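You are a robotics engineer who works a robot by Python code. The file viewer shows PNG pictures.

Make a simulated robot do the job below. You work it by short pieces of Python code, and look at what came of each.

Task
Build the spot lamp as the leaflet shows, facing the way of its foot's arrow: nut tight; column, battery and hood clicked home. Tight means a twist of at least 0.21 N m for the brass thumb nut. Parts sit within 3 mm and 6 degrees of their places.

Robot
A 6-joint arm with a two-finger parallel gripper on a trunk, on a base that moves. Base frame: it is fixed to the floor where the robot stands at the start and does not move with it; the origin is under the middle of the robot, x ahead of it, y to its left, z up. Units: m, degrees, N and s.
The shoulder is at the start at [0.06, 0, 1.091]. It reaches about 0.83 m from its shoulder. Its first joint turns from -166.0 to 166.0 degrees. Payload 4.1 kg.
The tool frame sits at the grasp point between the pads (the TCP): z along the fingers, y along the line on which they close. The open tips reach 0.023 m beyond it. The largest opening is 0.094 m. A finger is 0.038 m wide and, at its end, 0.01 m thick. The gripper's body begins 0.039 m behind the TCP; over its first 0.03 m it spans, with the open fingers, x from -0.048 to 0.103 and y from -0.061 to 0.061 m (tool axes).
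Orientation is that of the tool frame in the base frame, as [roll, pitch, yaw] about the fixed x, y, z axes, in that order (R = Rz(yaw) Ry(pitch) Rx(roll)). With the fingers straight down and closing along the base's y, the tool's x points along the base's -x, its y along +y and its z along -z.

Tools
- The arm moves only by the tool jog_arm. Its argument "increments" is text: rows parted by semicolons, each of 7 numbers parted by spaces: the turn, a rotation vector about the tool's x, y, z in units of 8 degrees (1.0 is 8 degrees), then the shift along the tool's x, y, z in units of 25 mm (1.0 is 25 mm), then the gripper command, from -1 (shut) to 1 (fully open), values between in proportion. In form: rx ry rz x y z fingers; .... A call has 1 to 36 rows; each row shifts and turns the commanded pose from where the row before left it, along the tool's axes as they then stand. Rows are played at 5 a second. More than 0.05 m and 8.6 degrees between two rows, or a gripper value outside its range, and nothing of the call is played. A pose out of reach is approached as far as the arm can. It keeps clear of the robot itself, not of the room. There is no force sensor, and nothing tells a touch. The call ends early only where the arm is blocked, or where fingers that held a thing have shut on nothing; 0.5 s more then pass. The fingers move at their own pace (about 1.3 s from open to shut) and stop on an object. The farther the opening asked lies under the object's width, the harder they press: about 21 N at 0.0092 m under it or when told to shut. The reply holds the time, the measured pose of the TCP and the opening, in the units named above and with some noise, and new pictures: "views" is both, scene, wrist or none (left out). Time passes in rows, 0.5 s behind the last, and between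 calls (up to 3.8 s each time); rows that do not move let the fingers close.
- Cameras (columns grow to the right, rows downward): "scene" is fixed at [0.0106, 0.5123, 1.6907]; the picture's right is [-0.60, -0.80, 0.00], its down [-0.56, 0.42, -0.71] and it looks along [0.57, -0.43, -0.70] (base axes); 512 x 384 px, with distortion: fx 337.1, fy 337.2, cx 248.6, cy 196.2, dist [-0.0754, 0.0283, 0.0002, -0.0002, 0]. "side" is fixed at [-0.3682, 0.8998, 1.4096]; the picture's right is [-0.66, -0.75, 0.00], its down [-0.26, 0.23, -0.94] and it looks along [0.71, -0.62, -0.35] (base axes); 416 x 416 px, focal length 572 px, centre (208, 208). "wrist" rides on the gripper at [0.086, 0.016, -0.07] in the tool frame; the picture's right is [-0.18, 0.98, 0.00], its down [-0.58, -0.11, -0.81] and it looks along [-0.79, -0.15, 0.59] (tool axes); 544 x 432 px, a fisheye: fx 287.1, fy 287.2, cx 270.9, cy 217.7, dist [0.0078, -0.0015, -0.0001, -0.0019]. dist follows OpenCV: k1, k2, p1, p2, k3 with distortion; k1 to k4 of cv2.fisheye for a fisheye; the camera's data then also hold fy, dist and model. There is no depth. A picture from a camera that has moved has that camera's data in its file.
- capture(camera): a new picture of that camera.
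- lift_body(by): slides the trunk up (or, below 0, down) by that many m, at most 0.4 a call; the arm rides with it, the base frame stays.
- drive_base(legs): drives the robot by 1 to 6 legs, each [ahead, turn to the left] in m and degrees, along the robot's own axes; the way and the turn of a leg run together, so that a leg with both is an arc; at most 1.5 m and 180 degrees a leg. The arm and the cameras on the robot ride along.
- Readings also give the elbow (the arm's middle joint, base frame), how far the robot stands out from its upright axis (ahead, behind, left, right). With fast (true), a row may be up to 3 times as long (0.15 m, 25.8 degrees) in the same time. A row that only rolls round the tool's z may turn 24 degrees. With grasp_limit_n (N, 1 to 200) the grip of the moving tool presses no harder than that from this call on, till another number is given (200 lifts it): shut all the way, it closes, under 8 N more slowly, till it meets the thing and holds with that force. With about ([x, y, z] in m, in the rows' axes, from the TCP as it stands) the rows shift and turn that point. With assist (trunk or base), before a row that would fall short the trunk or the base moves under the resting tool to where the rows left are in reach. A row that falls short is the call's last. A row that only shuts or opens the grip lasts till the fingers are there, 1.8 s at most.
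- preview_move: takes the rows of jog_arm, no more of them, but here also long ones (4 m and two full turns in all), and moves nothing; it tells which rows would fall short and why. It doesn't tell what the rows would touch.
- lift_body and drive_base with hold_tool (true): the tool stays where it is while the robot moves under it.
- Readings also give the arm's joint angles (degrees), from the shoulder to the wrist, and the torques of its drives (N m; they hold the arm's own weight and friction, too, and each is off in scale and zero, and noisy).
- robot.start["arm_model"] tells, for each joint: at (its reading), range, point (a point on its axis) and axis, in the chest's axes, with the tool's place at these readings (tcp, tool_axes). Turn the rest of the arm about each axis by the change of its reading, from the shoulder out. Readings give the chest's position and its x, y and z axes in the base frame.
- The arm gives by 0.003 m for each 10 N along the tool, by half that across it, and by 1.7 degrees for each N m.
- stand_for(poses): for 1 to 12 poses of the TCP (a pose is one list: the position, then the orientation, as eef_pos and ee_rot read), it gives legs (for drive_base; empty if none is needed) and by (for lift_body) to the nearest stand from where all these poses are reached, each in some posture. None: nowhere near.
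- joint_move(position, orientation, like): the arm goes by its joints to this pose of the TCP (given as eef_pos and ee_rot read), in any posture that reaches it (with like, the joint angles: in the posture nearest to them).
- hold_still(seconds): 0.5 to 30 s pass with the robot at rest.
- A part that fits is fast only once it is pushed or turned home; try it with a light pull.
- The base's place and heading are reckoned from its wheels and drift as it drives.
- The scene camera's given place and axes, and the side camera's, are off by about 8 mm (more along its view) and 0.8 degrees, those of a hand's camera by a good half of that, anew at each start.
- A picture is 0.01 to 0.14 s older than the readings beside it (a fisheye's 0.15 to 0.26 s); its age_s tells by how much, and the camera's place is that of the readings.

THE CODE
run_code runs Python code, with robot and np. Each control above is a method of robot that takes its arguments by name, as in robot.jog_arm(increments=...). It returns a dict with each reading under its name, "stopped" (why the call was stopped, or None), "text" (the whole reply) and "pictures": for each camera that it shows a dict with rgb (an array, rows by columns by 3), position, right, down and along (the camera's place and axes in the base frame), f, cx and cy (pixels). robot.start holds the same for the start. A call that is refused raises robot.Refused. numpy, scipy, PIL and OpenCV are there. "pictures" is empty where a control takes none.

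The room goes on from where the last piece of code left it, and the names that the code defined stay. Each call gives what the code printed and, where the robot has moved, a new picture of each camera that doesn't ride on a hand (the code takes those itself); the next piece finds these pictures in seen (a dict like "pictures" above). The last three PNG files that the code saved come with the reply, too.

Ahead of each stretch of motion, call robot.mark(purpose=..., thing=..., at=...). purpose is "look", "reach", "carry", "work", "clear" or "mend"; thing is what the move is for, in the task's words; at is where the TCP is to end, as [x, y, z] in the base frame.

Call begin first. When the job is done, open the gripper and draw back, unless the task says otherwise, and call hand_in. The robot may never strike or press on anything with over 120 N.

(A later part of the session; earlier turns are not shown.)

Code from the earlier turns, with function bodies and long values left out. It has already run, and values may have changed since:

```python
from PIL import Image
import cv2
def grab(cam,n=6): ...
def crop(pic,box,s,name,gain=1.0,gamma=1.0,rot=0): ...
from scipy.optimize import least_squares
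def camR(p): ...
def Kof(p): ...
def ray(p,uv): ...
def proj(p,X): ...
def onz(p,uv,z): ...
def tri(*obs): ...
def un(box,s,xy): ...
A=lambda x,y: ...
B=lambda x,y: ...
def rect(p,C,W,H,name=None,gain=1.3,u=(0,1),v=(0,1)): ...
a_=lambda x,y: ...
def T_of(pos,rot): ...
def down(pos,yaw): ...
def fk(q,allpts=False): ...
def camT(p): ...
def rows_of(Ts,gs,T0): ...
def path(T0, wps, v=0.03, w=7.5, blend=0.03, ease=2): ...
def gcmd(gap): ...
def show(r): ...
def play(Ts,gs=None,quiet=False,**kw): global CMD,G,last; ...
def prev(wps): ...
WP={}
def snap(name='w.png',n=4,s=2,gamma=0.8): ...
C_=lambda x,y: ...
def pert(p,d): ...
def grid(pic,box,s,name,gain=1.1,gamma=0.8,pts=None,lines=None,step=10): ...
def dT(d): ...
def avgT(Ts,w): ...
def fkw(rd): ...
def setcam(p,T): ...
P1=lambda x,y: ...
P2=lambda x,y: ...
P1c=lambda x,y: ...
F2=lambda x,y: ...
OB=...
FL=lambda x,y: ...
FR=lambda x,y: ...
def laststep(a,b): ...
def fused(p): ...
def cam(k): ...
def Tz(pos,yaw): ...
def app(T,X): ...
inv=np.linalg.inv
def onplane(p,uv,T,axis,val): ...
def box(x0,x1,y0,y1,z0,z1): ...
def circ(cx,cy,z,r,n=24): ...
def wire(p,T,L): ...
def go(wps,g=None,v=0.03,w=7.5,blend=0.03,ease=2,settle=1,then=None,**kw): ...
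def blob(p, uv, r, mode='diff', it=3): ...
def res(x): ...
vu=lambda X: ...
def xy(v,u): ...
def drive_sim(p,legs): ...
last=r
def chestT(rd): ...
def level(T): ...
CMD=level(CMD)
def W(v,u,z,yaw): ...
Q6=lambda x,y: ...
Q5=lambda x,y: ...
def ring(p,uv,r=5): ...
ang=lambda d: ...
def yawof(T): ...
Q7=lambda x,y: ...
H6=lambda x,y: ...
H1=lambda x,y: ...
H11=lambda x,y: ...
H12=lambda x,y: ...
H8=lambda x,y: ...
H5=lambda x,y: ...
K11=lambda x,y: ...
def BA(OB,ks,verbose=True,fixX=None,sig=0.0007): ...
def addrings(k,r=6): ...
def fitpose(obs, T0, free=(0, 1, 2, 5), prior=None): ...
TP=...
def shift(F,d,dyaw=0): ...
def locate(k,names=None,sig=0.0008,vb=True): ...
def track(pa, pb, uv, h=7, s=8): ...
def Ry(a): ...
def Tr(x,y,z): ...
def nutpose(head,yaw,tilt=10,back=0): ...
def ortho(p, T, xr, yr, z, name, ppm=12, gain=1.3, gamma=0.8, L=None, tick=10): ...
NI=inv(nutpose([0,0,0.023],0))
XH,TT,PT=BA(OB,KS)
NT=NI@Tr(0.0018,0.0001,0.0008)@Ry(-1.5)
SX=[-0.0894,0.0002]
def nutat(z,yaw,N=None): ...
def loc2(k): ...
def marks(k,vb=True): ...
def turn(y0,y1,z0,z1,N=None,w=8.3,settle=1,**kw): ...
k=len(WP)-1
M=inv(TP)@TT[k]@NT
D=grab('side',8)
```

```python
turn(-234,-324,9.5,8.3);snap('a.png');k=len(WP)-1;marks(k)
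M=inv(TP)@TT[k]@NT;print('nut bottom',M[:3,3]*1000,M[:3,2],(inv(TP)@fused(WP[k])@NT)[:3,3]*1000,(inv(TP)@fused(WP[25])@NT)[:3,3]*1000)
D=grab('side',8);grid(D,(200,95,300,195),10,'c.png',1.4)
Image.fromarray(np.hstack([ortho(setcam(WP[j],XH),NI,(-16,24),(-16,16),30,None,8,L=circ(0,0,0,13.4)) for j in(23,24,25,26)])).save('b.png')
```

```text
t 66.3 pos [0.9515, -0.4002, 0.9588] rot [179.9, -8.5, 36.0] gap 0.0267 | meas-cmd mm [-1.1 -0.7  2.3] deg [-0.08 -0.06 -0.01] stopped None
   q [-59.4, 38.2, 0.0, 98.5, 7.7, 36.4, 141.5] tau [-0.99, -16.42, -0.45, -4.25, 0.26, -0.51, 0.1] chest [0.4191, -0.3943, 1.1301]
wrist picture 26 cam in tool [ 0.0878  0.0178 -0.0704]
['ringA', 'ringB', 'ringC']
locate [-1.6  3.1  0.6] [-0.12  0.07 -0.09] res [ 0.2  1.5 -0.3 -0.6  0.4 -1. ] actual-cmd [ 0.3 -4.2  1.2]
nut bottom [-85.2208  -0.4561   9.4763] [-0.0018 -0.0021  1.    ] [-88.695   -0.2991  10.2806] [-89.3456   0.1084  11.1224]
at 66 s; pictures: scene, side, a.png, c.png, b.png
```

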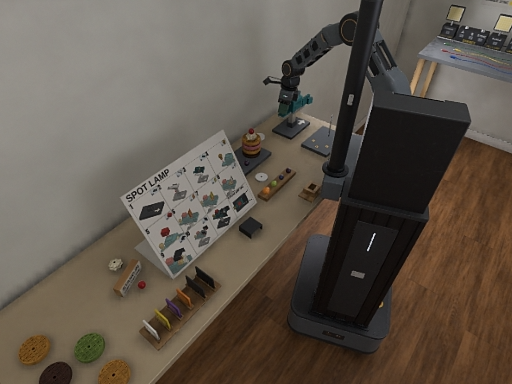

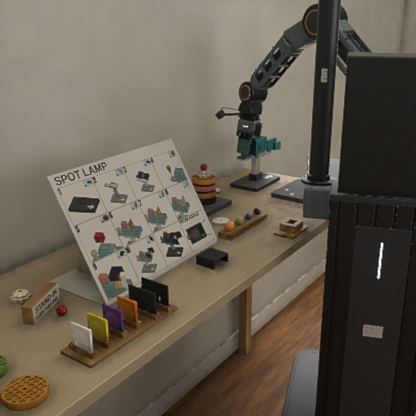

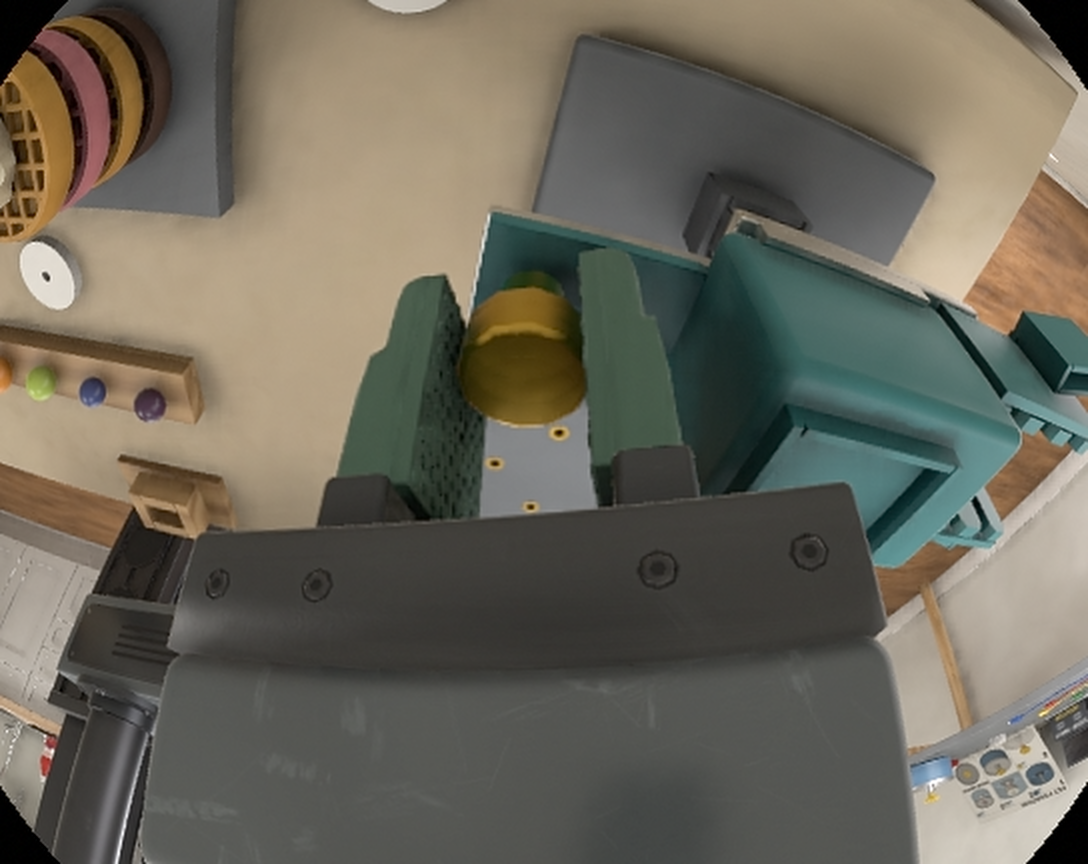

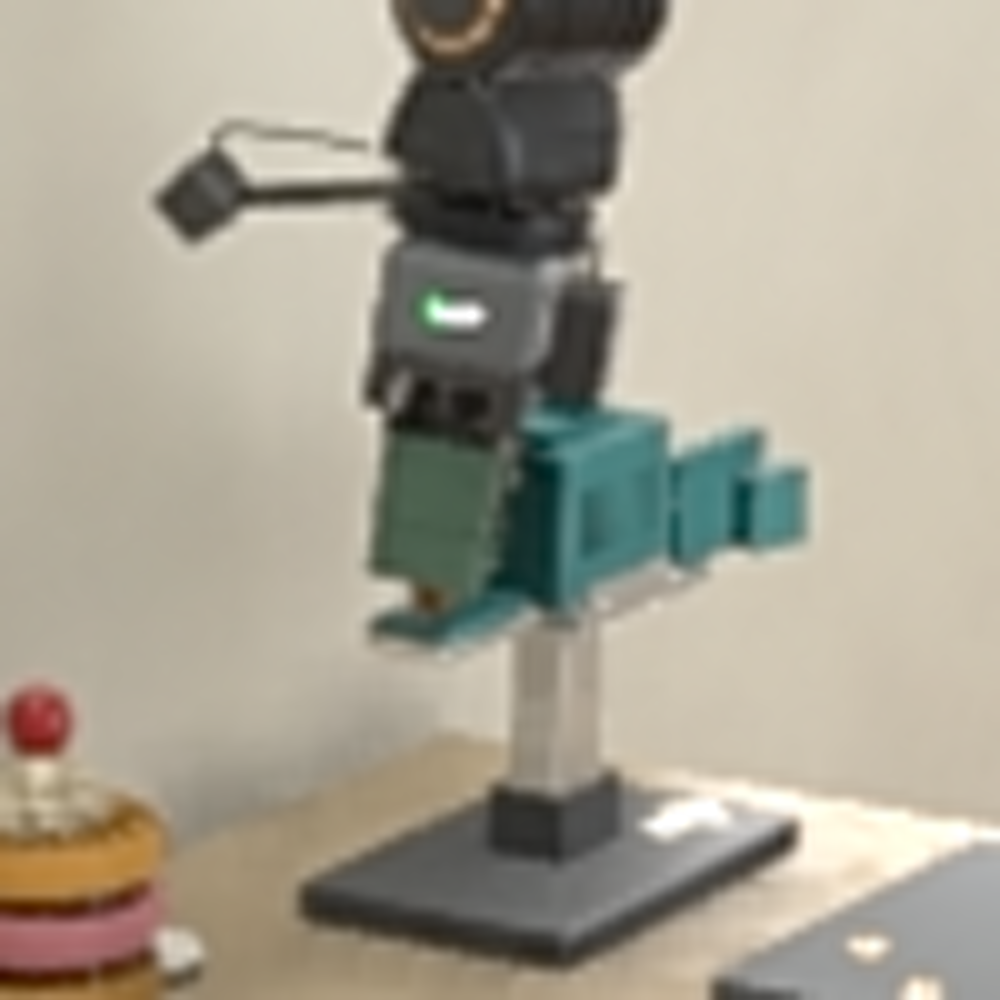

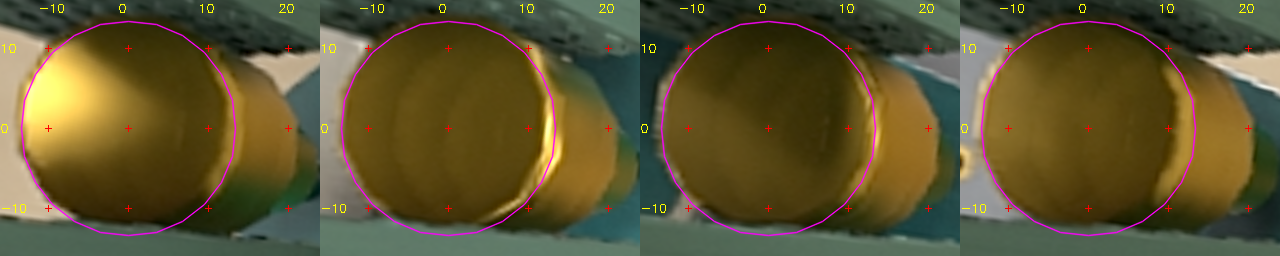

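```python
for n in('ringA','ringB','ringC','disc3'):
    for k in(25,26): OB[n].pop(k,None)
NV=inv(down([0,0,0.0352],0))
def roll(y0,y1,z0,z1,w=22):
    n=int(np.ceil(abs(y1-y0)/w))+1;vel=np.ones(n);vel[[0,-1]]=0.5;f=np.cumsum(vel)/vel.sum()
    return [nutat(z0+(z1-z0)*a,y0+(y1-y0)*a,NV) for a in f]
go_=gcmd(0.0335)
T=nutat(10,-324);Ts=[T,T]+path(T,[nutat(10,-318,NV)],ease=1)+roll(-318,-24,10,10);gs=[-1]+[go_]*(len(Ts)-1)
Ts+=[Ts[-1]]*2;gs+=[go_,-1]
play(Ts,gs);snap('a.png');k=len(WP)-1;marks(k)
print((inv(TP)@TT[k]@NV)[:3,3]*1000)
ortho(setcam(WP[k],XH),NV,(-20,24),(-20,20),29.5,'b.png',12,L=circ(0,0,0,13.4));
```

```text
t 71.5 pos [0.955, -0.3987, 0.9586] rot [179.8, -0.1, -23.9] gap 0.0269 | meas-cmd mm [-0.  -1.1  0.3] deg [-0.22 -0.01  0.1 ] stopped None
   q [-61.3, 41.6, 0.0, 91.6, -0.2, 46.9, -150.8] tau [-0.98, -16.95, -0.7, -4.35, 0.18, -0.17, 0.08] chest [0.4193, -0.3943, 1.1301]
wrist picture 27 cam in tool [ 0.0874  0.0159 -0.0703]
[]
[-88.3244   0.132   10.3515]
at 72 s; pictures: scene, side, a.png, b.png
```

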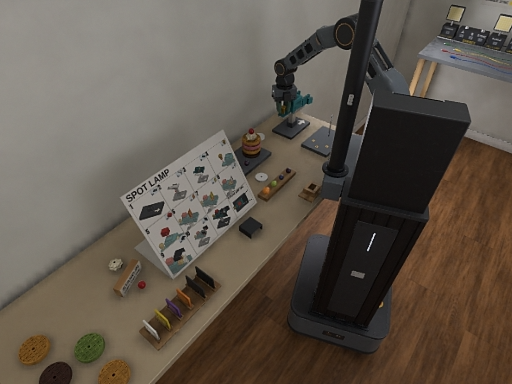

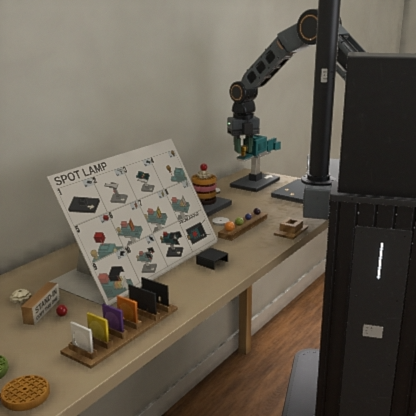

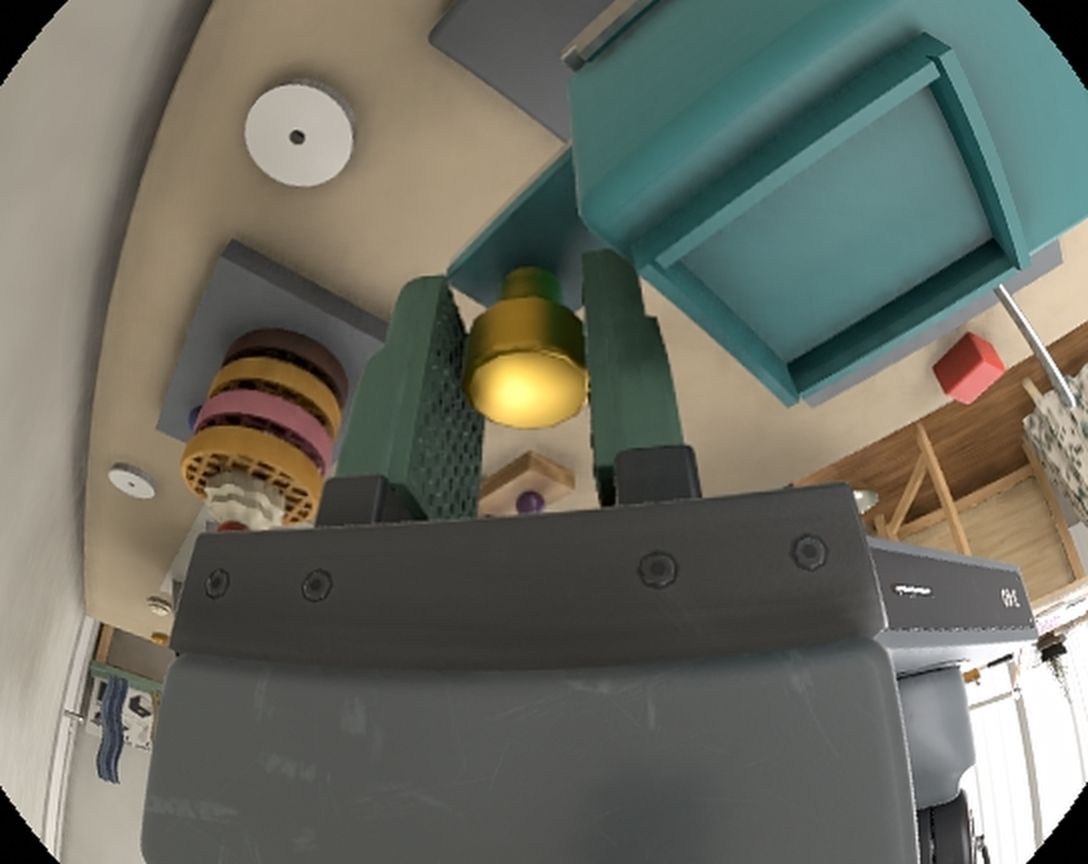

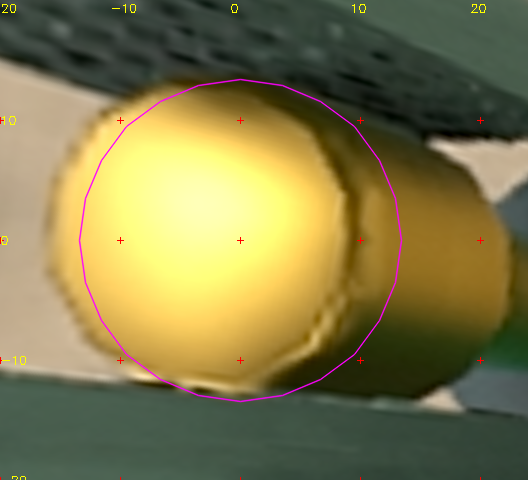

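```python
ch=setcam(WP[27],XH)
for z in(0,1,2): print(z,onplane(ch,F2(530,266),NV,2,z/1000)*1000,onplane(ch,F2(527,428),NV,2,(z+29.7)/1000)*1000,onplane(ch,F2(445,276),NV,2,(z-4.7)/1000)*1000)
OB['disc3'][27]=blob(WP[27],F2(297,137),3);OB['disc2'][27]=blob(WP[27],F2(130,482),1.3);OB['purple'][27]=F2(530,505);locate(27)
M=inv(TP)@TT[27]@NV;print(M[:3,3]*1000,'stud in nut frame',app(inv(M),[*SX,0.01])*1000,'tail corner',app(inv(M),[-.1036,.0163,.0055])*1000)
```

```text
0 [ 7.28   -1.5975  0.    ] [-15.2117   3.0584  29.7   ] [ 4.9846 20.4074 -4.7   ]
1 [ 8.015  -1.7647  1.    ] [-13.9093   2.768   30.7   ] [ 5.7092 20.0515 -3.7   ]
2 [ 8.7499 -1.9319  2.    ] [-12.6068   2.4775  31.7   ] [ 6.4339 19.6957 -2.7   ]
locate [-0.9 -0.8  0.6] [ 0.13 -0.02 -0.12] res [-0.5 -0.3  0.4  0.6  0.1 -0.1] actual-cmd [-0.3  0.1 -0.2]
[-89.5458  -0.0768   9.7632] stud in nut frame [0.3083 0.0532 0.2369] tail corner [ 4.3998 21.1314 -4.2425]
at 72 s; pictures: none, as the robot has not moved
```

```python
def nutstate(name='a.png'):
    snap(name);k=len(WP)-1;print('hand on axis',(inv(TP)@fused(WP[k])@NV)[:3,3]*1000,'fk',(inv(TP)@fkw(last)@NV)[:3,3]*1000)
print((inv(TP)@fkw(last)@NV)[:3,3]*1000)
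play(roll(-24,-204,9.3,7.7,18));nutstate()
```

```text
[-88.91     0.0704  10.0163]
t 74.3 pos [0.9543, -0.3979, 0.9589] rot [-180.0, 0.2, 156.1] gap 0.0268 | meas-cmd mm [-0.7 -0.3  2.9] deg [-0.08 -0.18  0.1 ] stopped None
   q [-61.3, 41.6, 0.0, 91.8, -0.1, 46.6, 29.3] tau [-1.06, -15.81, -0.6, -4.83, 0.33, -0.55, 0.17] chest [0.419, -0.3944, 1.1301]
wrist picture 28 cam in tool [ 0.0846  0.017  -0.0701]
hand on axis [-89.3043  -0.0298  10.0057] fk [-89.3703  -0.4334   9.2462]
at 74 s; pictures: scene, side, a.png
```

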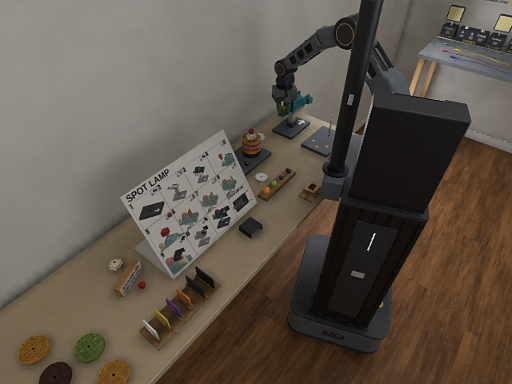

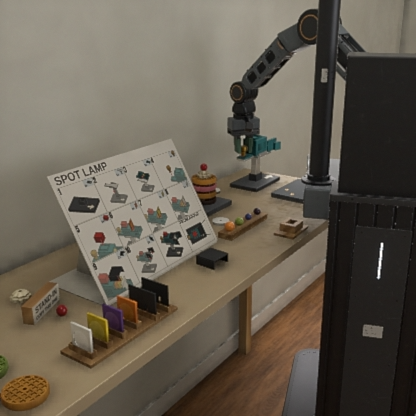

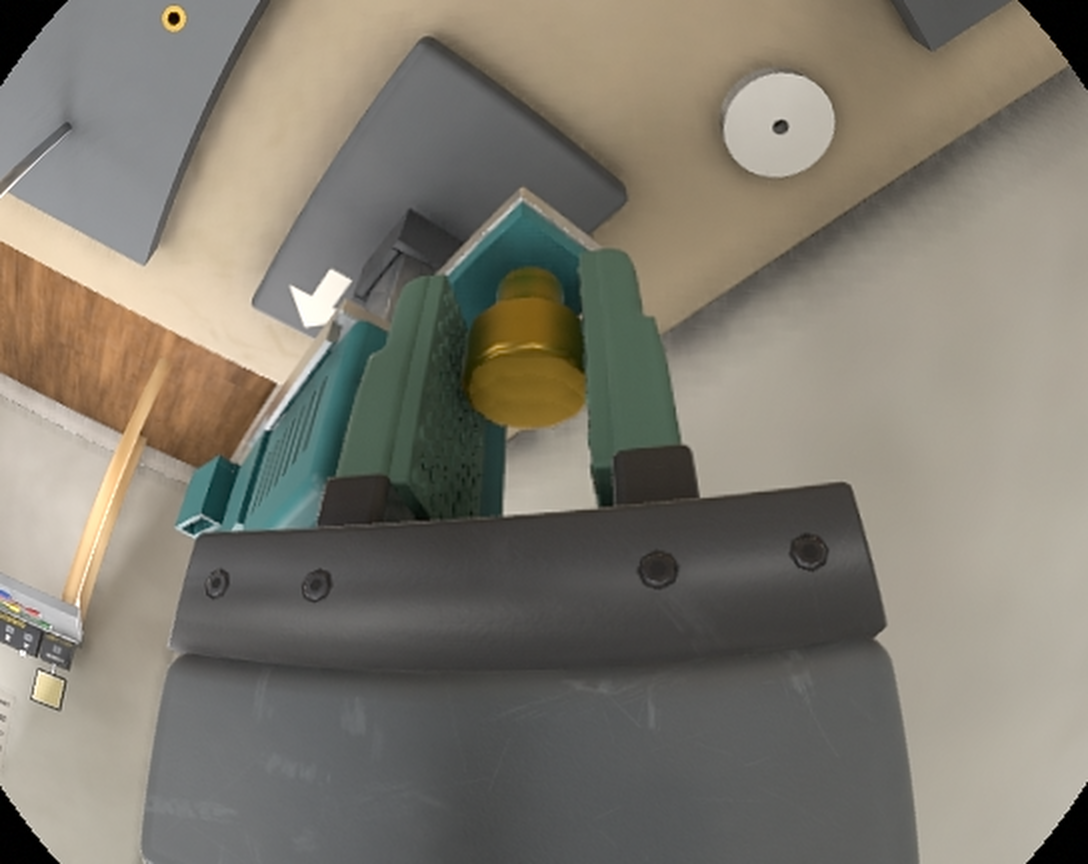

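```python
Ts=roll(-204,-336,8.0,7.8,18)+[nutat(10,-336,NV),nutat(12.3,-336,NV),nutat(12.3,-336,NV)];play(Ts);nutstate()
```

```text
t 76.7 pos [0.9549, -0.3968, 0.9581] rot [-180.0, 0.3, 24.0] gap 0.0268 | meas-cmd mm [-0.1  0.8 -2.5] deg [-0.12  0.27  0.  ] stopped None
   q [-61.3, 41.6, 0.0, 91.7, -0.1, 46.9, 161.4] tau [-0.57, -19.98, -0.34, -5.19, 0.08, 0.0, 0.0] chest [0.4199, -0.3942, 1.1299]
wrist picture 29 cam in tool [ 0.0869  0.0175 -0.0707]
hand on axis [-89.4244   0.338    9.6185] fk [-89.44    -0.0667   9.0561]
at 77 s; pictures: scene, side, a.png
```

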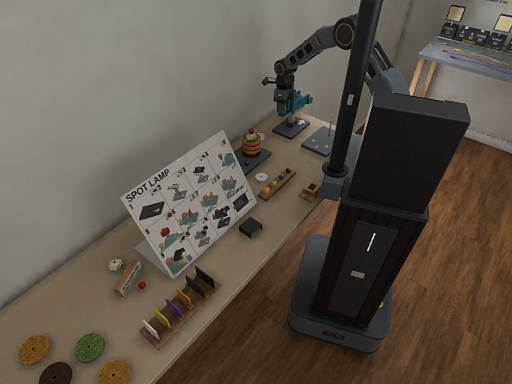

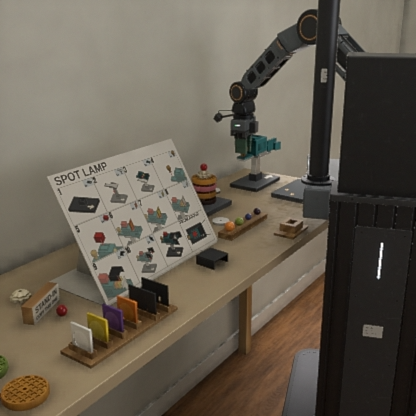

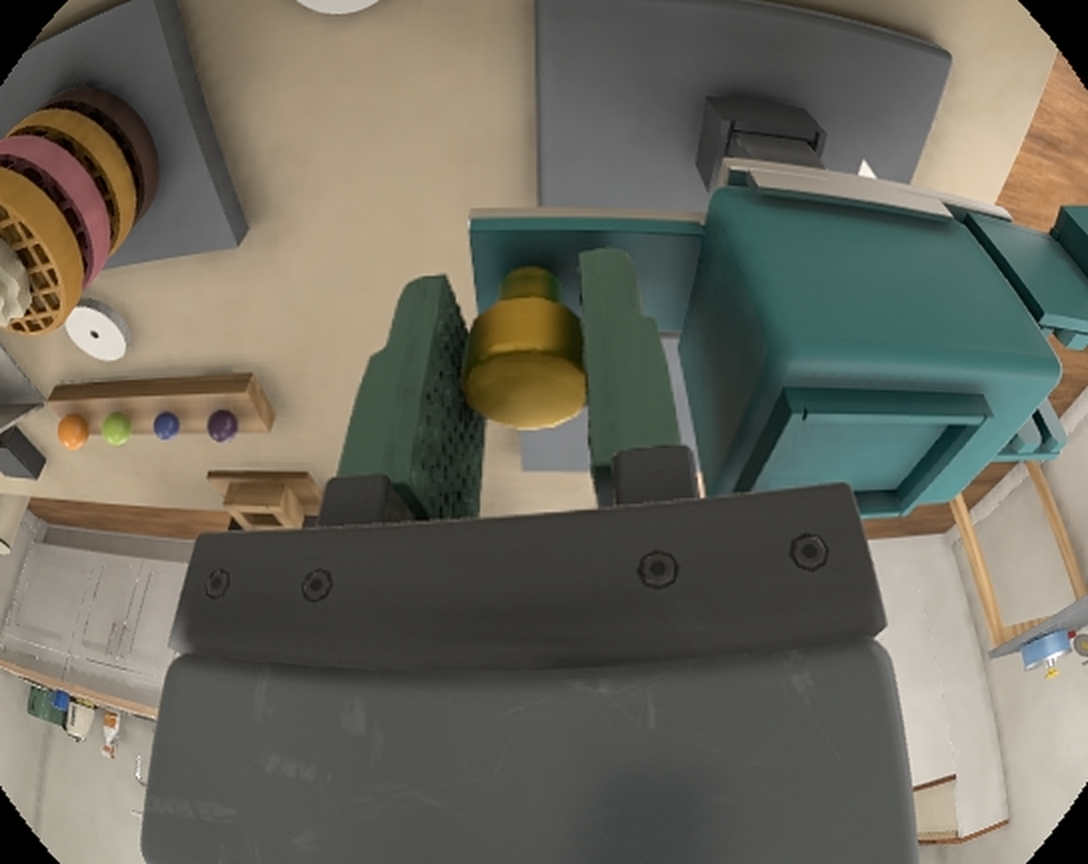

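```python
def regrip(y0,y1,z):
    T=nutat(z,y0,NV);Ts=[T,T]+roll(y0,y1,z,z);gs=[-1]+[go_]*(len(Ts)-1);Ts+=[Ts[-1]]*2;gs+=[go_,-1];play(Ts,gs)
def tightish():
    lag=(last['ee_rot'][2]-yawof(CMD)+180)%360-180
    return last['finger_gap']>0.0271 or last['joint torques'][6]>0.27 or lag>0.4
def stroke(ys,z0,dz=-1/360):
    for a,b in zip(ys,ys[1:]):
        play(roll(a,b,z0+dz*(ys[0]-a),z0+dz*(ys[0]-b),18));print('   fk z',(inv(TP)@fkw(last)@NV)[2,3]*1000)
        if tightish(): print('resisting');break
regrip(-336,-6,9.3);snap('b.png')
stroke([-6,-171,-336],9.0);nutstate()
for q in[(470,222),(790,390),(985,395),(94,335),(530,268),(707,97)]: print(q,track(WP[29],WP[len(WP)-1],F2(*q)))
```

```text
t 81.9 pos [0.9538, -0.3972, 0.9573] rot [179.9, -0.1, -5.9] gap 0.0268 | meas-cmd mm [-1.2  0.4 -0.3] deg [-0.11 -0.09  0.1 ] stopped None
   q [-61.3, 41.5, 0.0, 92.0, -0.2, 46.4, -168.8] tau [-0.79, -16.66, -0.45, -4.22, 0.16, -0.09, 0.11] chest [0.4194, -0.3942, 1.1301]
wrist picture 30 cam in tool [ 0.0882  0.0158 -0.0702]
t 84.5 pos [0.9556, -0.3971, 0.9581] rot [-180.0, 0.0, -171.2] gap 0.0268 | meas-cmd mm [0.6 0.5 1.2] deg [-0.  -0.  -0.2] stopped None
   q [-61.3, 41.7, 0.0, 91.7, 0.0, 46.5, -3.6] tau [-1.13, -16.57, -0.41, -3.82, 0.27, 0.38, 0.15] chest [0.4196, -0.3944, 1.1301]
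   fk z 8.52050371721154
t 87.1 pos [0.9544, -0.3979, 0.957] rot [179.9, 0.1, 23.6] gap 0.0268 | meas-cmd mm [-0.6 -0.3  0.6] deg [-0.13  0.05 -0.4 ] stopped None
   q [-61.3, 41.8, 0.0, 91.7, -0.2, 46.7, 161.7] tau [-0.74, -17.39, -0.15, -4.42, 0.29, -0.49, 0.15] chest [0.4191, -0.3943, 1.1302]
   fk z 7.960842315586282
wrist picture 31 cam in tool [ 0.0877  0.0164 -0.0696]
hand on axis [-89.0188  -0.2559   8.3424] fk [-89.2195  -0.7599   7.9608]
(470, 222) [-0.25   -0.625   0.9833]
(790, 390) [1.625  3.     0.9856]
(985, 395) [0.375  4.125  0.9944]
(94, 335) [-4.25   -2.875   0.9857]
(530, 268) [-0.125  -1.125   0.9845]
(707, 97) [0.375  1.     0.9875]
at 87 s; pictures: scene, side, b.png, a.png
```

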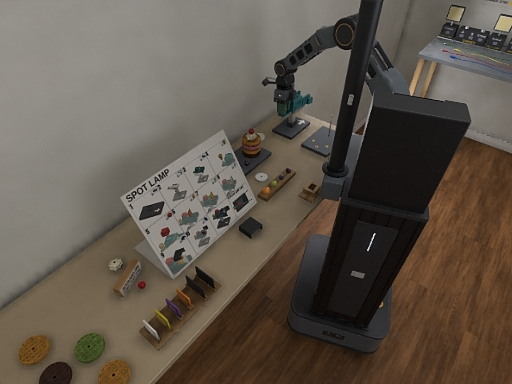

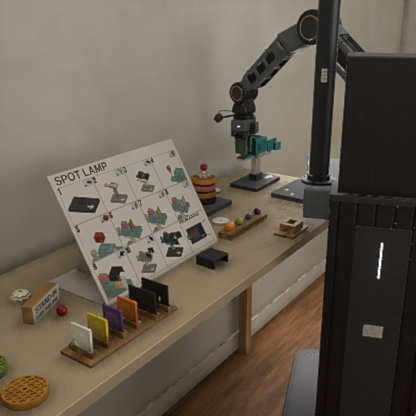

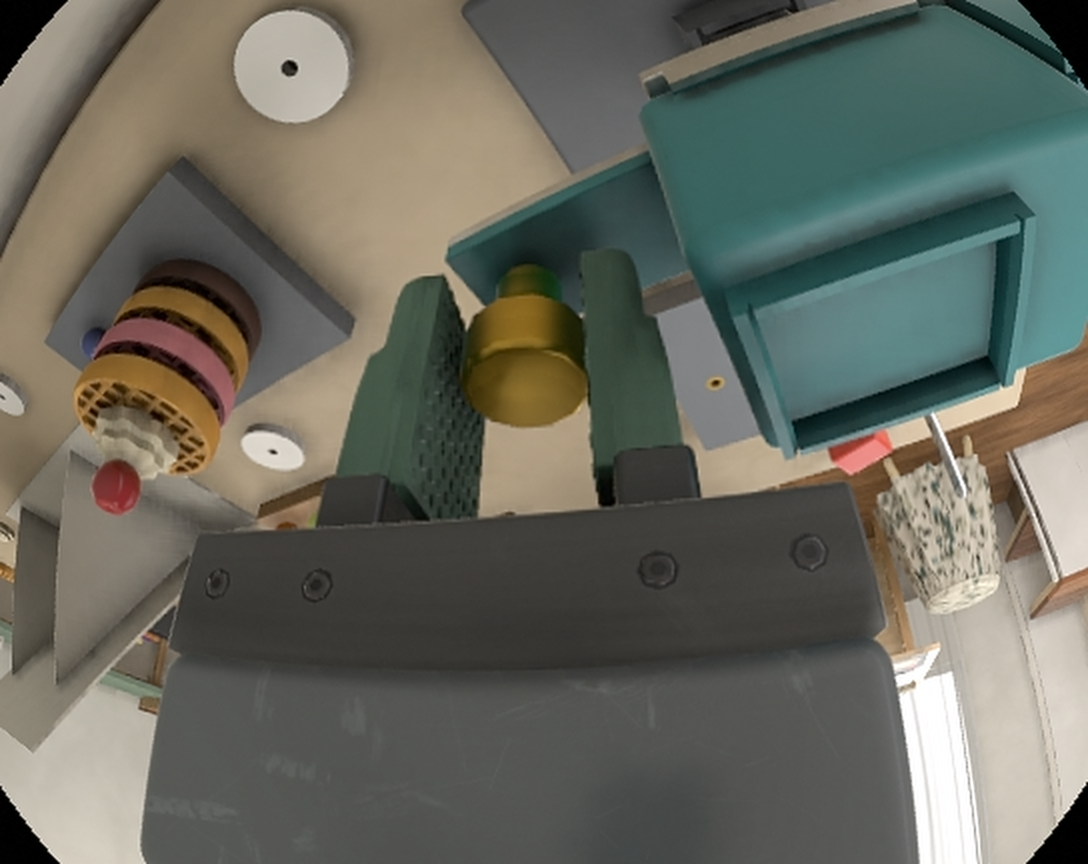

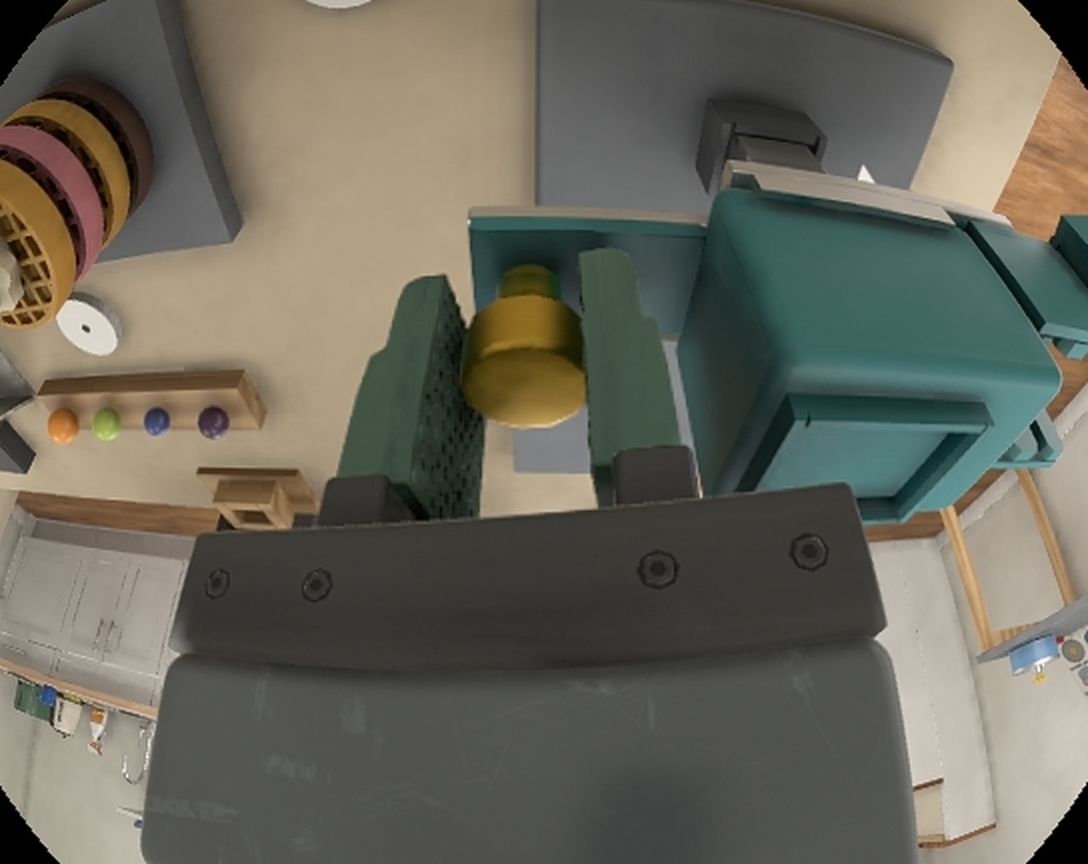

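```python
regrip(-336,-6,8.2)
stroke([-6,-171,-336],7.9,-1.2/360);nutstate()
for q in[(470,222),(790,395),(985,402),(86,329),(530,266),(707,99)]: print(q,track(WP[31],WP[len(WP)-1],F2(*q)))
D=grab('side',8);grid(D,(225,135,275,175),16,'c.png',1.4)
```

```text
t 92.3 pos [0.9558, -0.398, 0.9575] rot [179.9, 0.2, -5.8] gap 0.0268 | meas-cmd mm [ 0.8 -0.4  1. ] deg [-0.08  0.21  0.2 ] stopped None
   q [-61.3, 41.8, 0.0, 91.5, -0.1, 46.9, -168.8] tau [-1.2, -17.3, -0.71, -4.23, 0.3, -0.17, 0.07] chest [0.4194, -0.3944, 1.1301]
t 94.9 pos [0.9554, -0.3986, 0.9568] rot [-179.9, 0.0, -170.9] gap 0.0268 | meas-cmd mm [ 0.4 -1.   1.1] deg [-0.1  -0.02  0.1 ] stopped None
   q [-61.3, 41.7, 0.0, 91.8, -0.2, 46.5, -3.7] tau [-0.48, -16.3, -0.48, -4.44, 0.07, -0.94, 0.04] chest [0.4186, -0.3949, 1.1307]
   fk z 9.088479856181255
t 97.4 pos [0.9558, -0.3977, 0.9576] rot [-180.0, 0.0, 23.8] gap 0.0268 | meas-cmd mm [ 0.8 -0.1  2.5] deg [ 0.   0.  -0.2] stopped None
   q [-61.2, 41.8, 0.0, 91.7, 0.2, 46.5, 161.3] tau [-0.55, -15.37, -0.39, -3.8, 0.13, -0.19, 0.15] chest [0.419, -0.3949, 1.1306]
   fk z 8.352857604281013
wrist picture 32 cam in tool [ 0.0859  0.0162 -0.0691]
hand on axis [-88.8665   0.3377   8.6492] fk [-88.7107  -0.2506   8.3529]
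(470, 222) [1.     2.     0.9688]
(790, 395) [-0.375   2.75    0.9879]
(985, 402) [-1.125   3.      0.9931]
(86, 329) [ 0.375  -0.25    0.9891]
(530, 266) [0.375  1.     0.9657]
(707, 99) [0.625  2.625  0.9925]
at 97 s; pictures: scene, side, a.png, c.png
```

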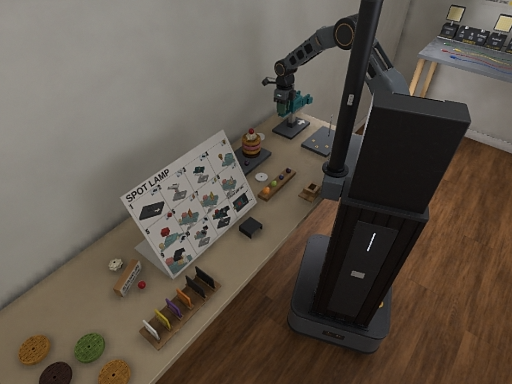

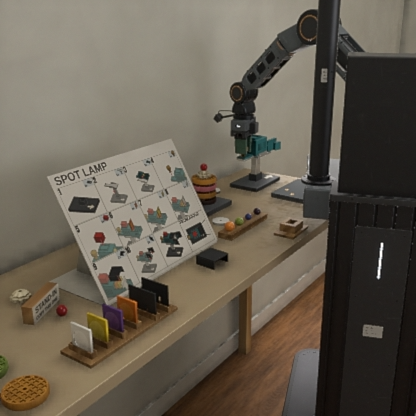

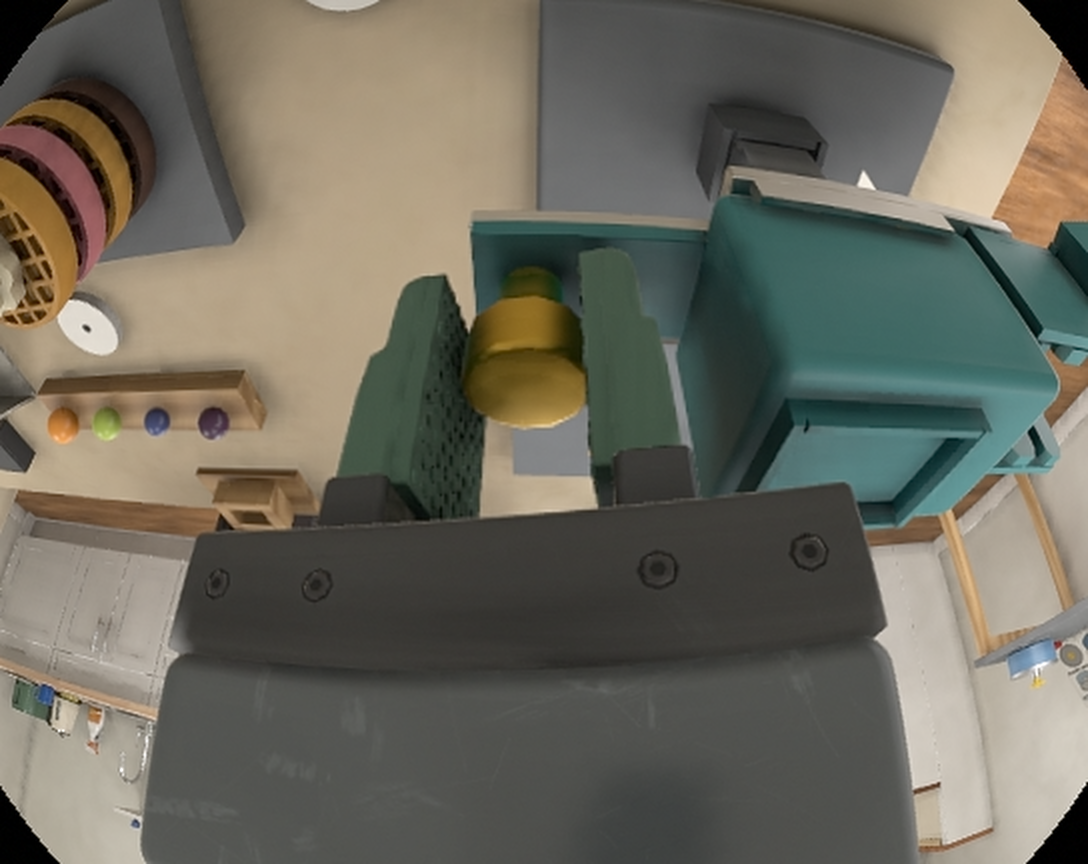

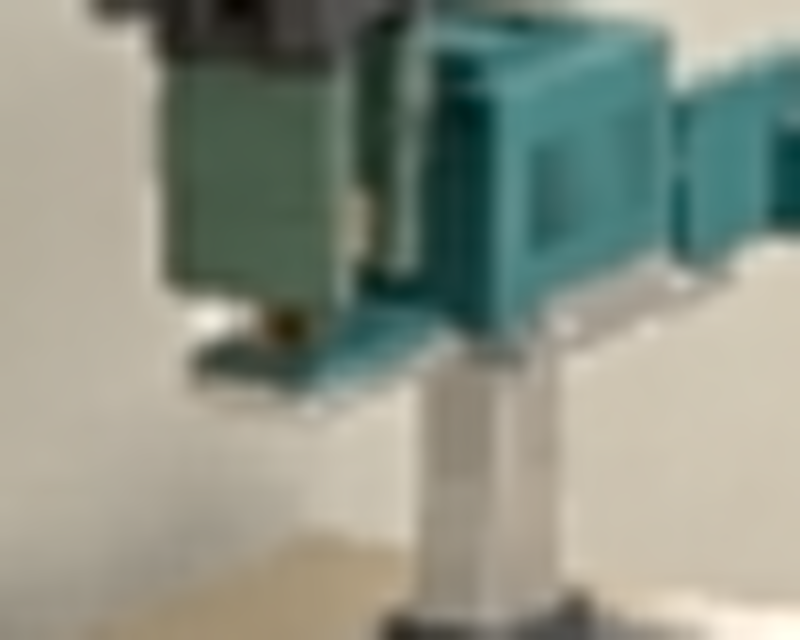

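```python
TL=TP@Tr(-0.0887,0.0005,0.0025)  # housing frame on the lamp (as HM)
c29=cam(29)
feat=[((470,222),0.9131),((790,390),0.968),((985,395),0.968),((94,335),0.8075),((707,97),0.816),((222,426),0.826),((166,426),0.826),((948,55),0.81),((245,240),0.81),((731,130),0.839),((750,185),0.92),((905,512),0.974)]
X=np.array([onz(c29,F2(*q),z) for q,z in feat])
def nutz(k):
    uv=np.array([F2(*q)+track(WP[29],WP[k],F2(*q),7,12)[:2] for q,z in feat]);T0=fused(WP[29])
    s=least_squares(lambda d:(proj(setcam(WP[k],T0@dT(d)@XH),X)-uv).ravel(),np.zeros(6),x_scale=0.001,loss='soft_l1',f_scale=0.3);c=setcam(WP[k],T0@dT(s.x)@XH)
    o=[]
    for q,y in(((530,267),7.2),((527,297),13.6),((527,429),-13)):
        t=track(WP[29],WP[k],F2(*q),5 if y<0 else 8,4);o.append(onplane(c,F2(*q)+t[:2],TP,1,y/1000)[2]*1000)
    print(k,np.round(o,2),np.round(s.x[:3]*1000,2),np.abs(s.fun).max())
for k in(29,31,32): nutz(k)
print('tail left edge top',onplane(c29,F2(530,230),TP,1,0.0163)*1000,onplane(c29,F2(530,230),TP,2,0.0055)*1000)
grid(WP[32],(225,95,305,225),9,'a.png',1.4)
```

```text
29 [ 9.19 27.65 41.17] [ 0.03 -0.02 -0.01] 0.09212956477153966
31 [ 8.39 26.71 39.84] [-1.03 -0.03  1.4 ] 0.17343028008326655
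32 [ 7.48 25.78 38.91] [0.01 0.06 1.53] 0.2639084172410122
tail left edge top [-88.9869  16.3      7.1619] [-89.0425  15.1944   5.5   ]
at 97 s; pictures: a.png
```

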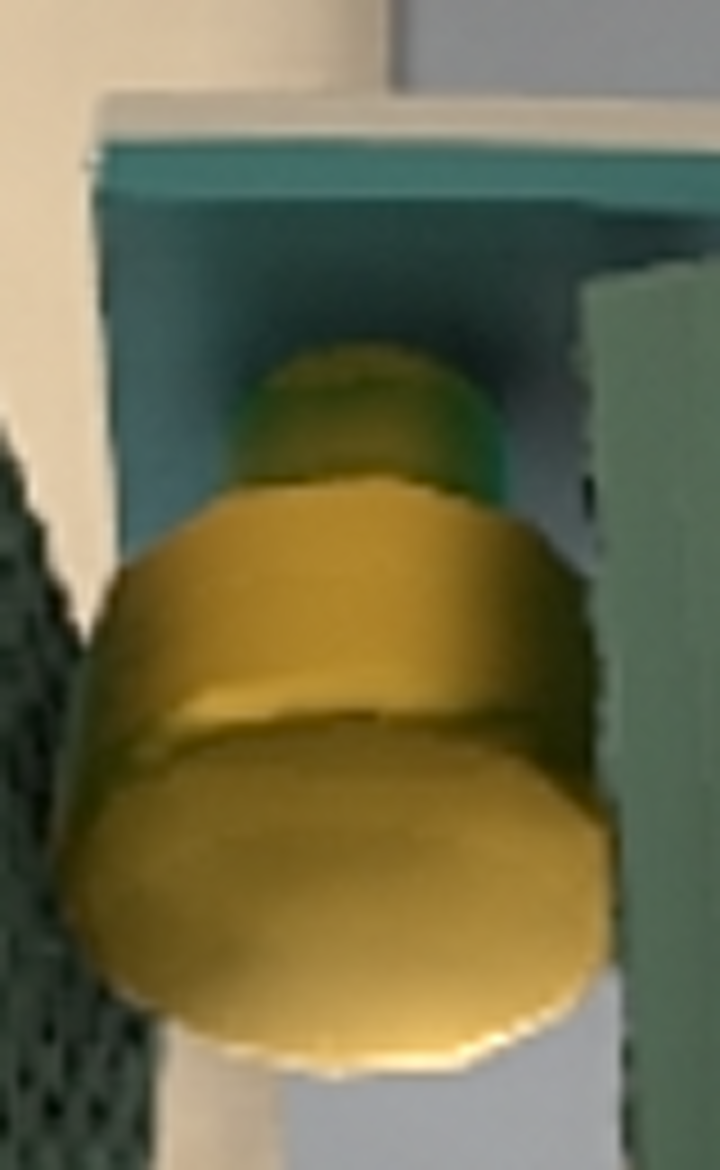

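```python
regrip(-336,-6,7.6)
stroke([-6,-116,-226,-336],7.5);nutstate()
if abs(yawof(CMD)-24)<1: nutz(len(WP)-1)
```

```text
t 102.4 pos [0.9554, -0.3982, 0.9559] rot [179.8, -0.1, -5.9] gap 0.0268 | meas-cmd mm [ 0.4 -0.6 -0. ] deg [-0.21 -0.08  0.1 ] stopped None
   q [-61.4, 41.8, 0.0, 91.8, -0.3, 46.3, -168.6] tau [-1.15, -16.89, -0.27, -4.47, 0.29, -0.06, 0.15] chest [0.4187, -0.3939, 1.13]
t 104.4 pos [0.9554, -0.3983, 0.9556] rot [179.8, -0.1, -116.0] gap 0.0268 | meas-cmd mm [ 0.4 -0.7  0.1] deg [-0.    0.22 -0.  ] stopped None
   q [-61.3, 42.0, 0.0, 91.5, -0.1, 46.7, -58.7] tau [-0.97, -18.55, -0.66, -5.07, 0.2, -0.46, 0.1] chest [0.4186, -0.3939, 1.13]
   fk z 6.874521475648043
t 106.8 pos [0.9554, -0.3982, 0.9555] rot [-179.8, 0.0, 134.1] gap 0.0268 | meas-cmd mm [ 0.4 -0.6  0.3] deg [-0.14  0.14  0.1 ] stopped None
   q [-61.3, 41.9, 0.0, 91.7, -0.1, 46.6, 51.3] tau [-0.34, -21.28, -0.66, -5.76, 0.21, -0.23, -0.02] chest [0.419, -0.3937, 1.1299]
   fk z 6.479350382752477
t 109.0 pos [0.9556, -0.3982, 0.9555] rot [-180.0, 0.3, 23.9] gap 0.0268 | meas-cmd mm [ 0.6 -0.6  0.6] deg [-0.12  0.27 -0.1 ] stopped None
   q [-61.3, 41.9, 0.0, 91.6, -0.2, 46.8, 161.4] tau [-0.46, -20.76, -0.5, -6.64, 0.08, -0.29, 0.11] chest [0.419, -0.3937, 1.13]
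   fk z 7.051140490602369
wrist picture 33 cam in tool [ 0.0876  0.0153 -0.0705]
hand on axis [-89.3496   0.1559   7.3025] fk [-89.8225  -0.8421   7.0511]
33 [ 6.91 24.83 38.13] [-0.2   0.    2.55] 0.4626773807324298
at 109 s; pictures: scene, side, a.png
```

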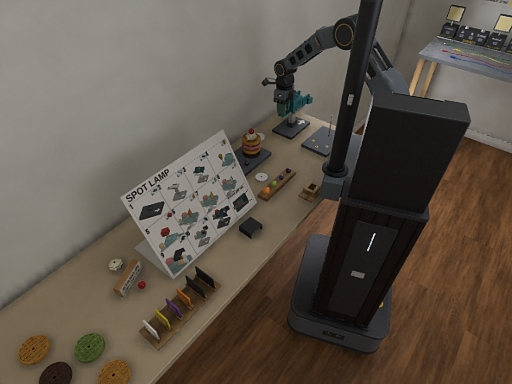

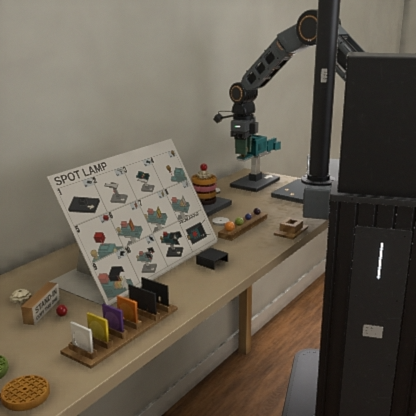

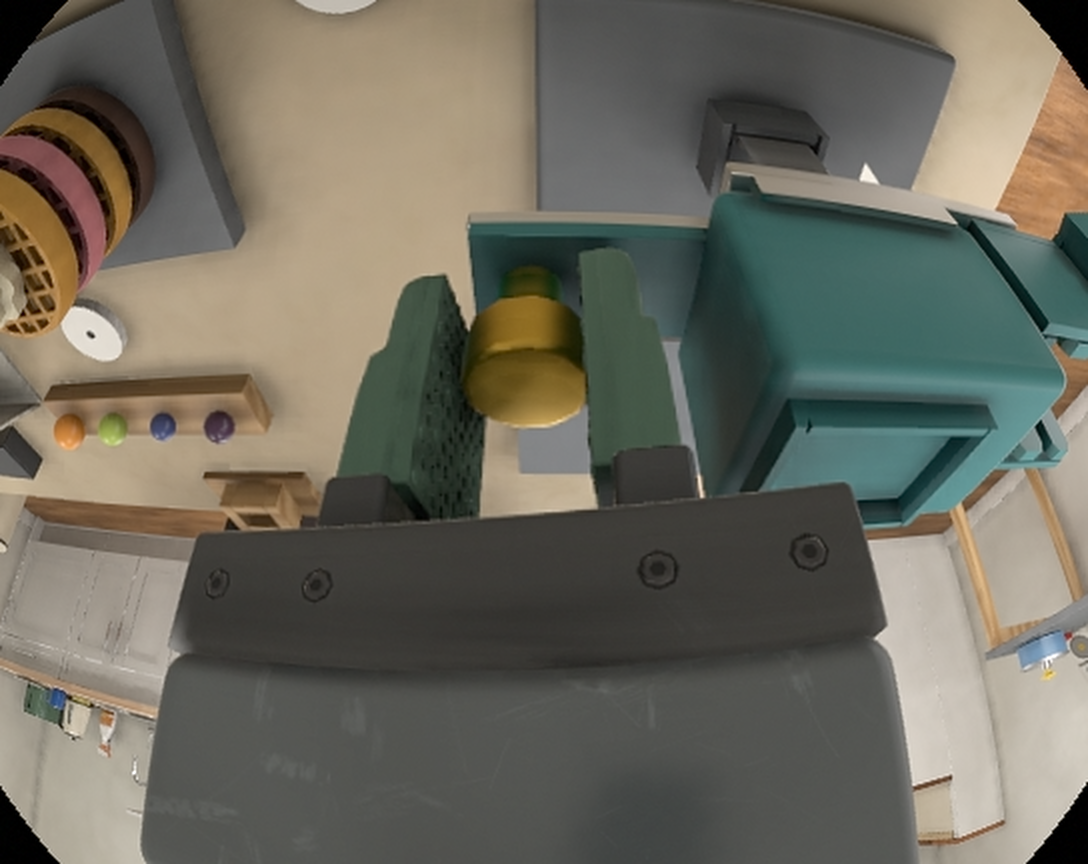

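```python
regrip(-336,-6,6.6)
stroke([-6,-116,-226,-336],6.1);nutstate()
if abs(yawof(CMD)-24)<1: nutz(len(WP)-1)
```

```text
t 114.1 pos [0.9568, -0.3968, 0.9579] rot [180.0, -0.1, -5.7] gap 0.0268 | meas-cmd mm [1.8 0.8 3. ] deg [-0.01 -0.1   0.3 ] stopped None
   q [-61.3, 41.8, 0.0, 91.5, -0.2, 46.7, -168.9] tau [-0.65, -16.78, -0.67, -4.22, 0.2, -0.11, 0.08] chest [0.4187, -0.3938, 1.13]
t 116.7 pos [0.955, -0.3974, 0.9578] rot [-179.8, 0.3, -115.5] gap 0.0268 | meas-cmd mm [-0.   0.2  3.7] deg [ 0.18 -0.31  0.5 ] stopped None
   q [-61.2, 41.5, 0.0, 92.0, 0.0, 46.2, -59.4] tau [0.26, -13.81, -0.85, -3.25, -0.02, 0.22, 0.18] chest [0.4185, -0.3934, 1.1301]
   fk z 9.042886624825593
resisting
wrist picture 34 cam in tool [ 0.0867  0.0142 -0.0703]
hand on axis [-89.4088   0.1508   9.385 ] fk [-89.9394  -0.4102   9.0429]
at 117 s; pictures: scene, side, a.png
```

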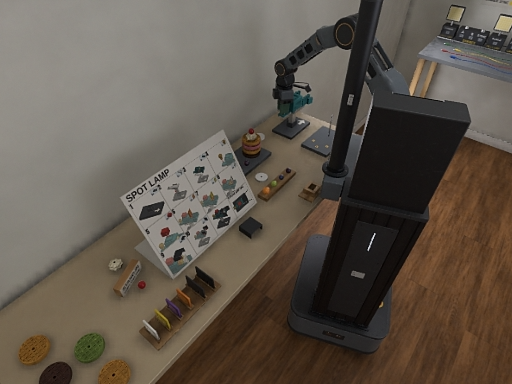

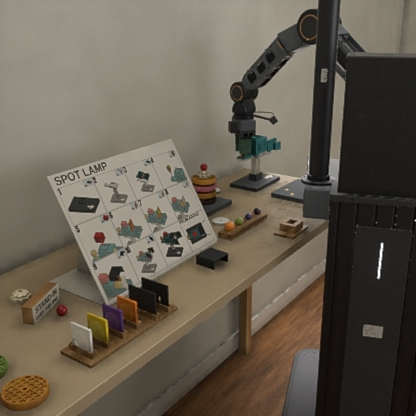

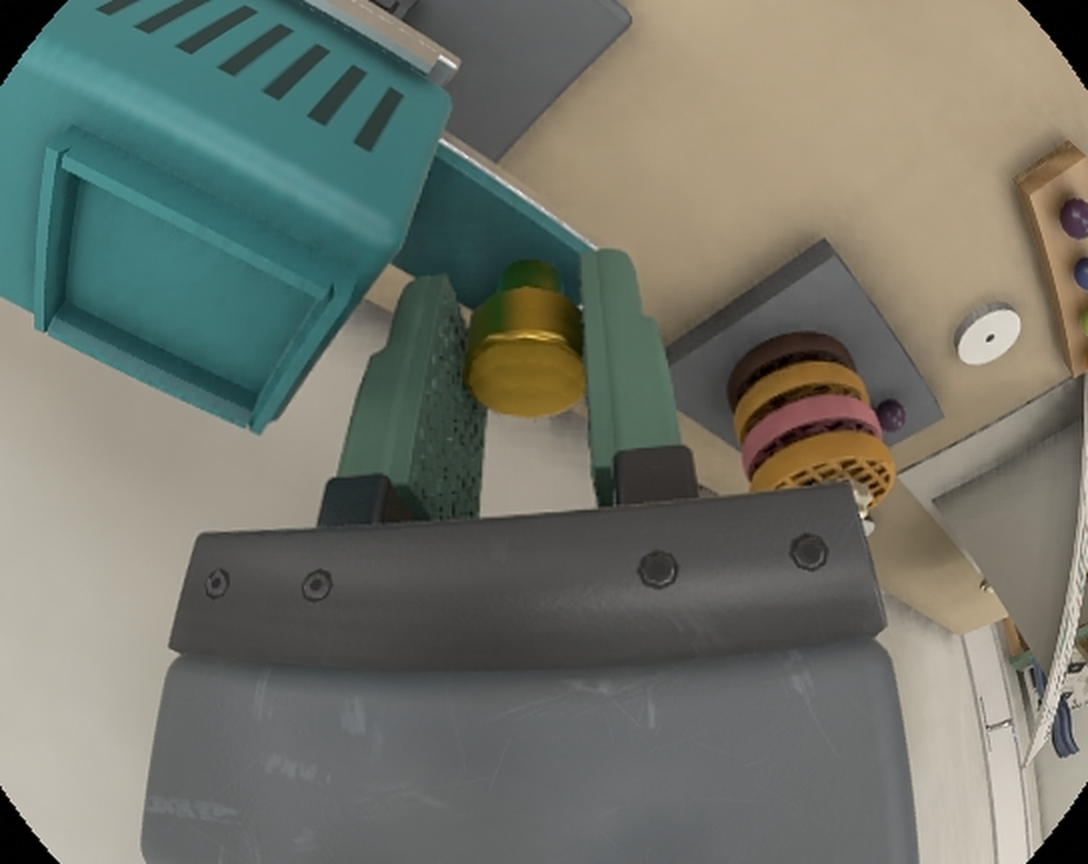

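```python
def nutimg(k): 
    a=np.asarray(WP[k]['rgb'],np.float32)[120:220,222:302];return (np.clip(cv2.resize(a,None,fx=5,fy=5,interpolation=cv2.INTER_CUBIC)*1.4/255,0,1)**0.8*255).astype(np.uint8)
ims=[nutimg(34)]
y=-116
for i in range(2):
    Ts=roll(y,y-30,8.2,8.2,15);play(Ts+[Ts[-1]]);y-=30;snap(None);ims.append(nutimg(len(WP)-1))
    if last['finger_gap']>0.0271 or last['joint torques'][6]>0.3: break
Image.fromarray(np.hstack(ims)).save('a.png')
```

```text
t 117.8 pos [0.9547, -0.3977, 0.958] rot [-179.7, 0.1, -145.5] gap 0.0268 | meas-cmd mm [-0.3 -0.1  1.5] deg [-0.19 -0.25  0.5 ] stopped None
   q [-61.3, 41.4, 0.0, 92.1, -0.2, 46.2, -29.1] tau [-0.7, -16.17, -0.25, -4.26, 0.08, 0.01, 0.36] chest [0.4187, -0.3936, 1.13]
wrist picture 35 cam in tool [ 0.0861  0.0152 -0.0699]
at 118 s; pictures: scene, side, a.png
```

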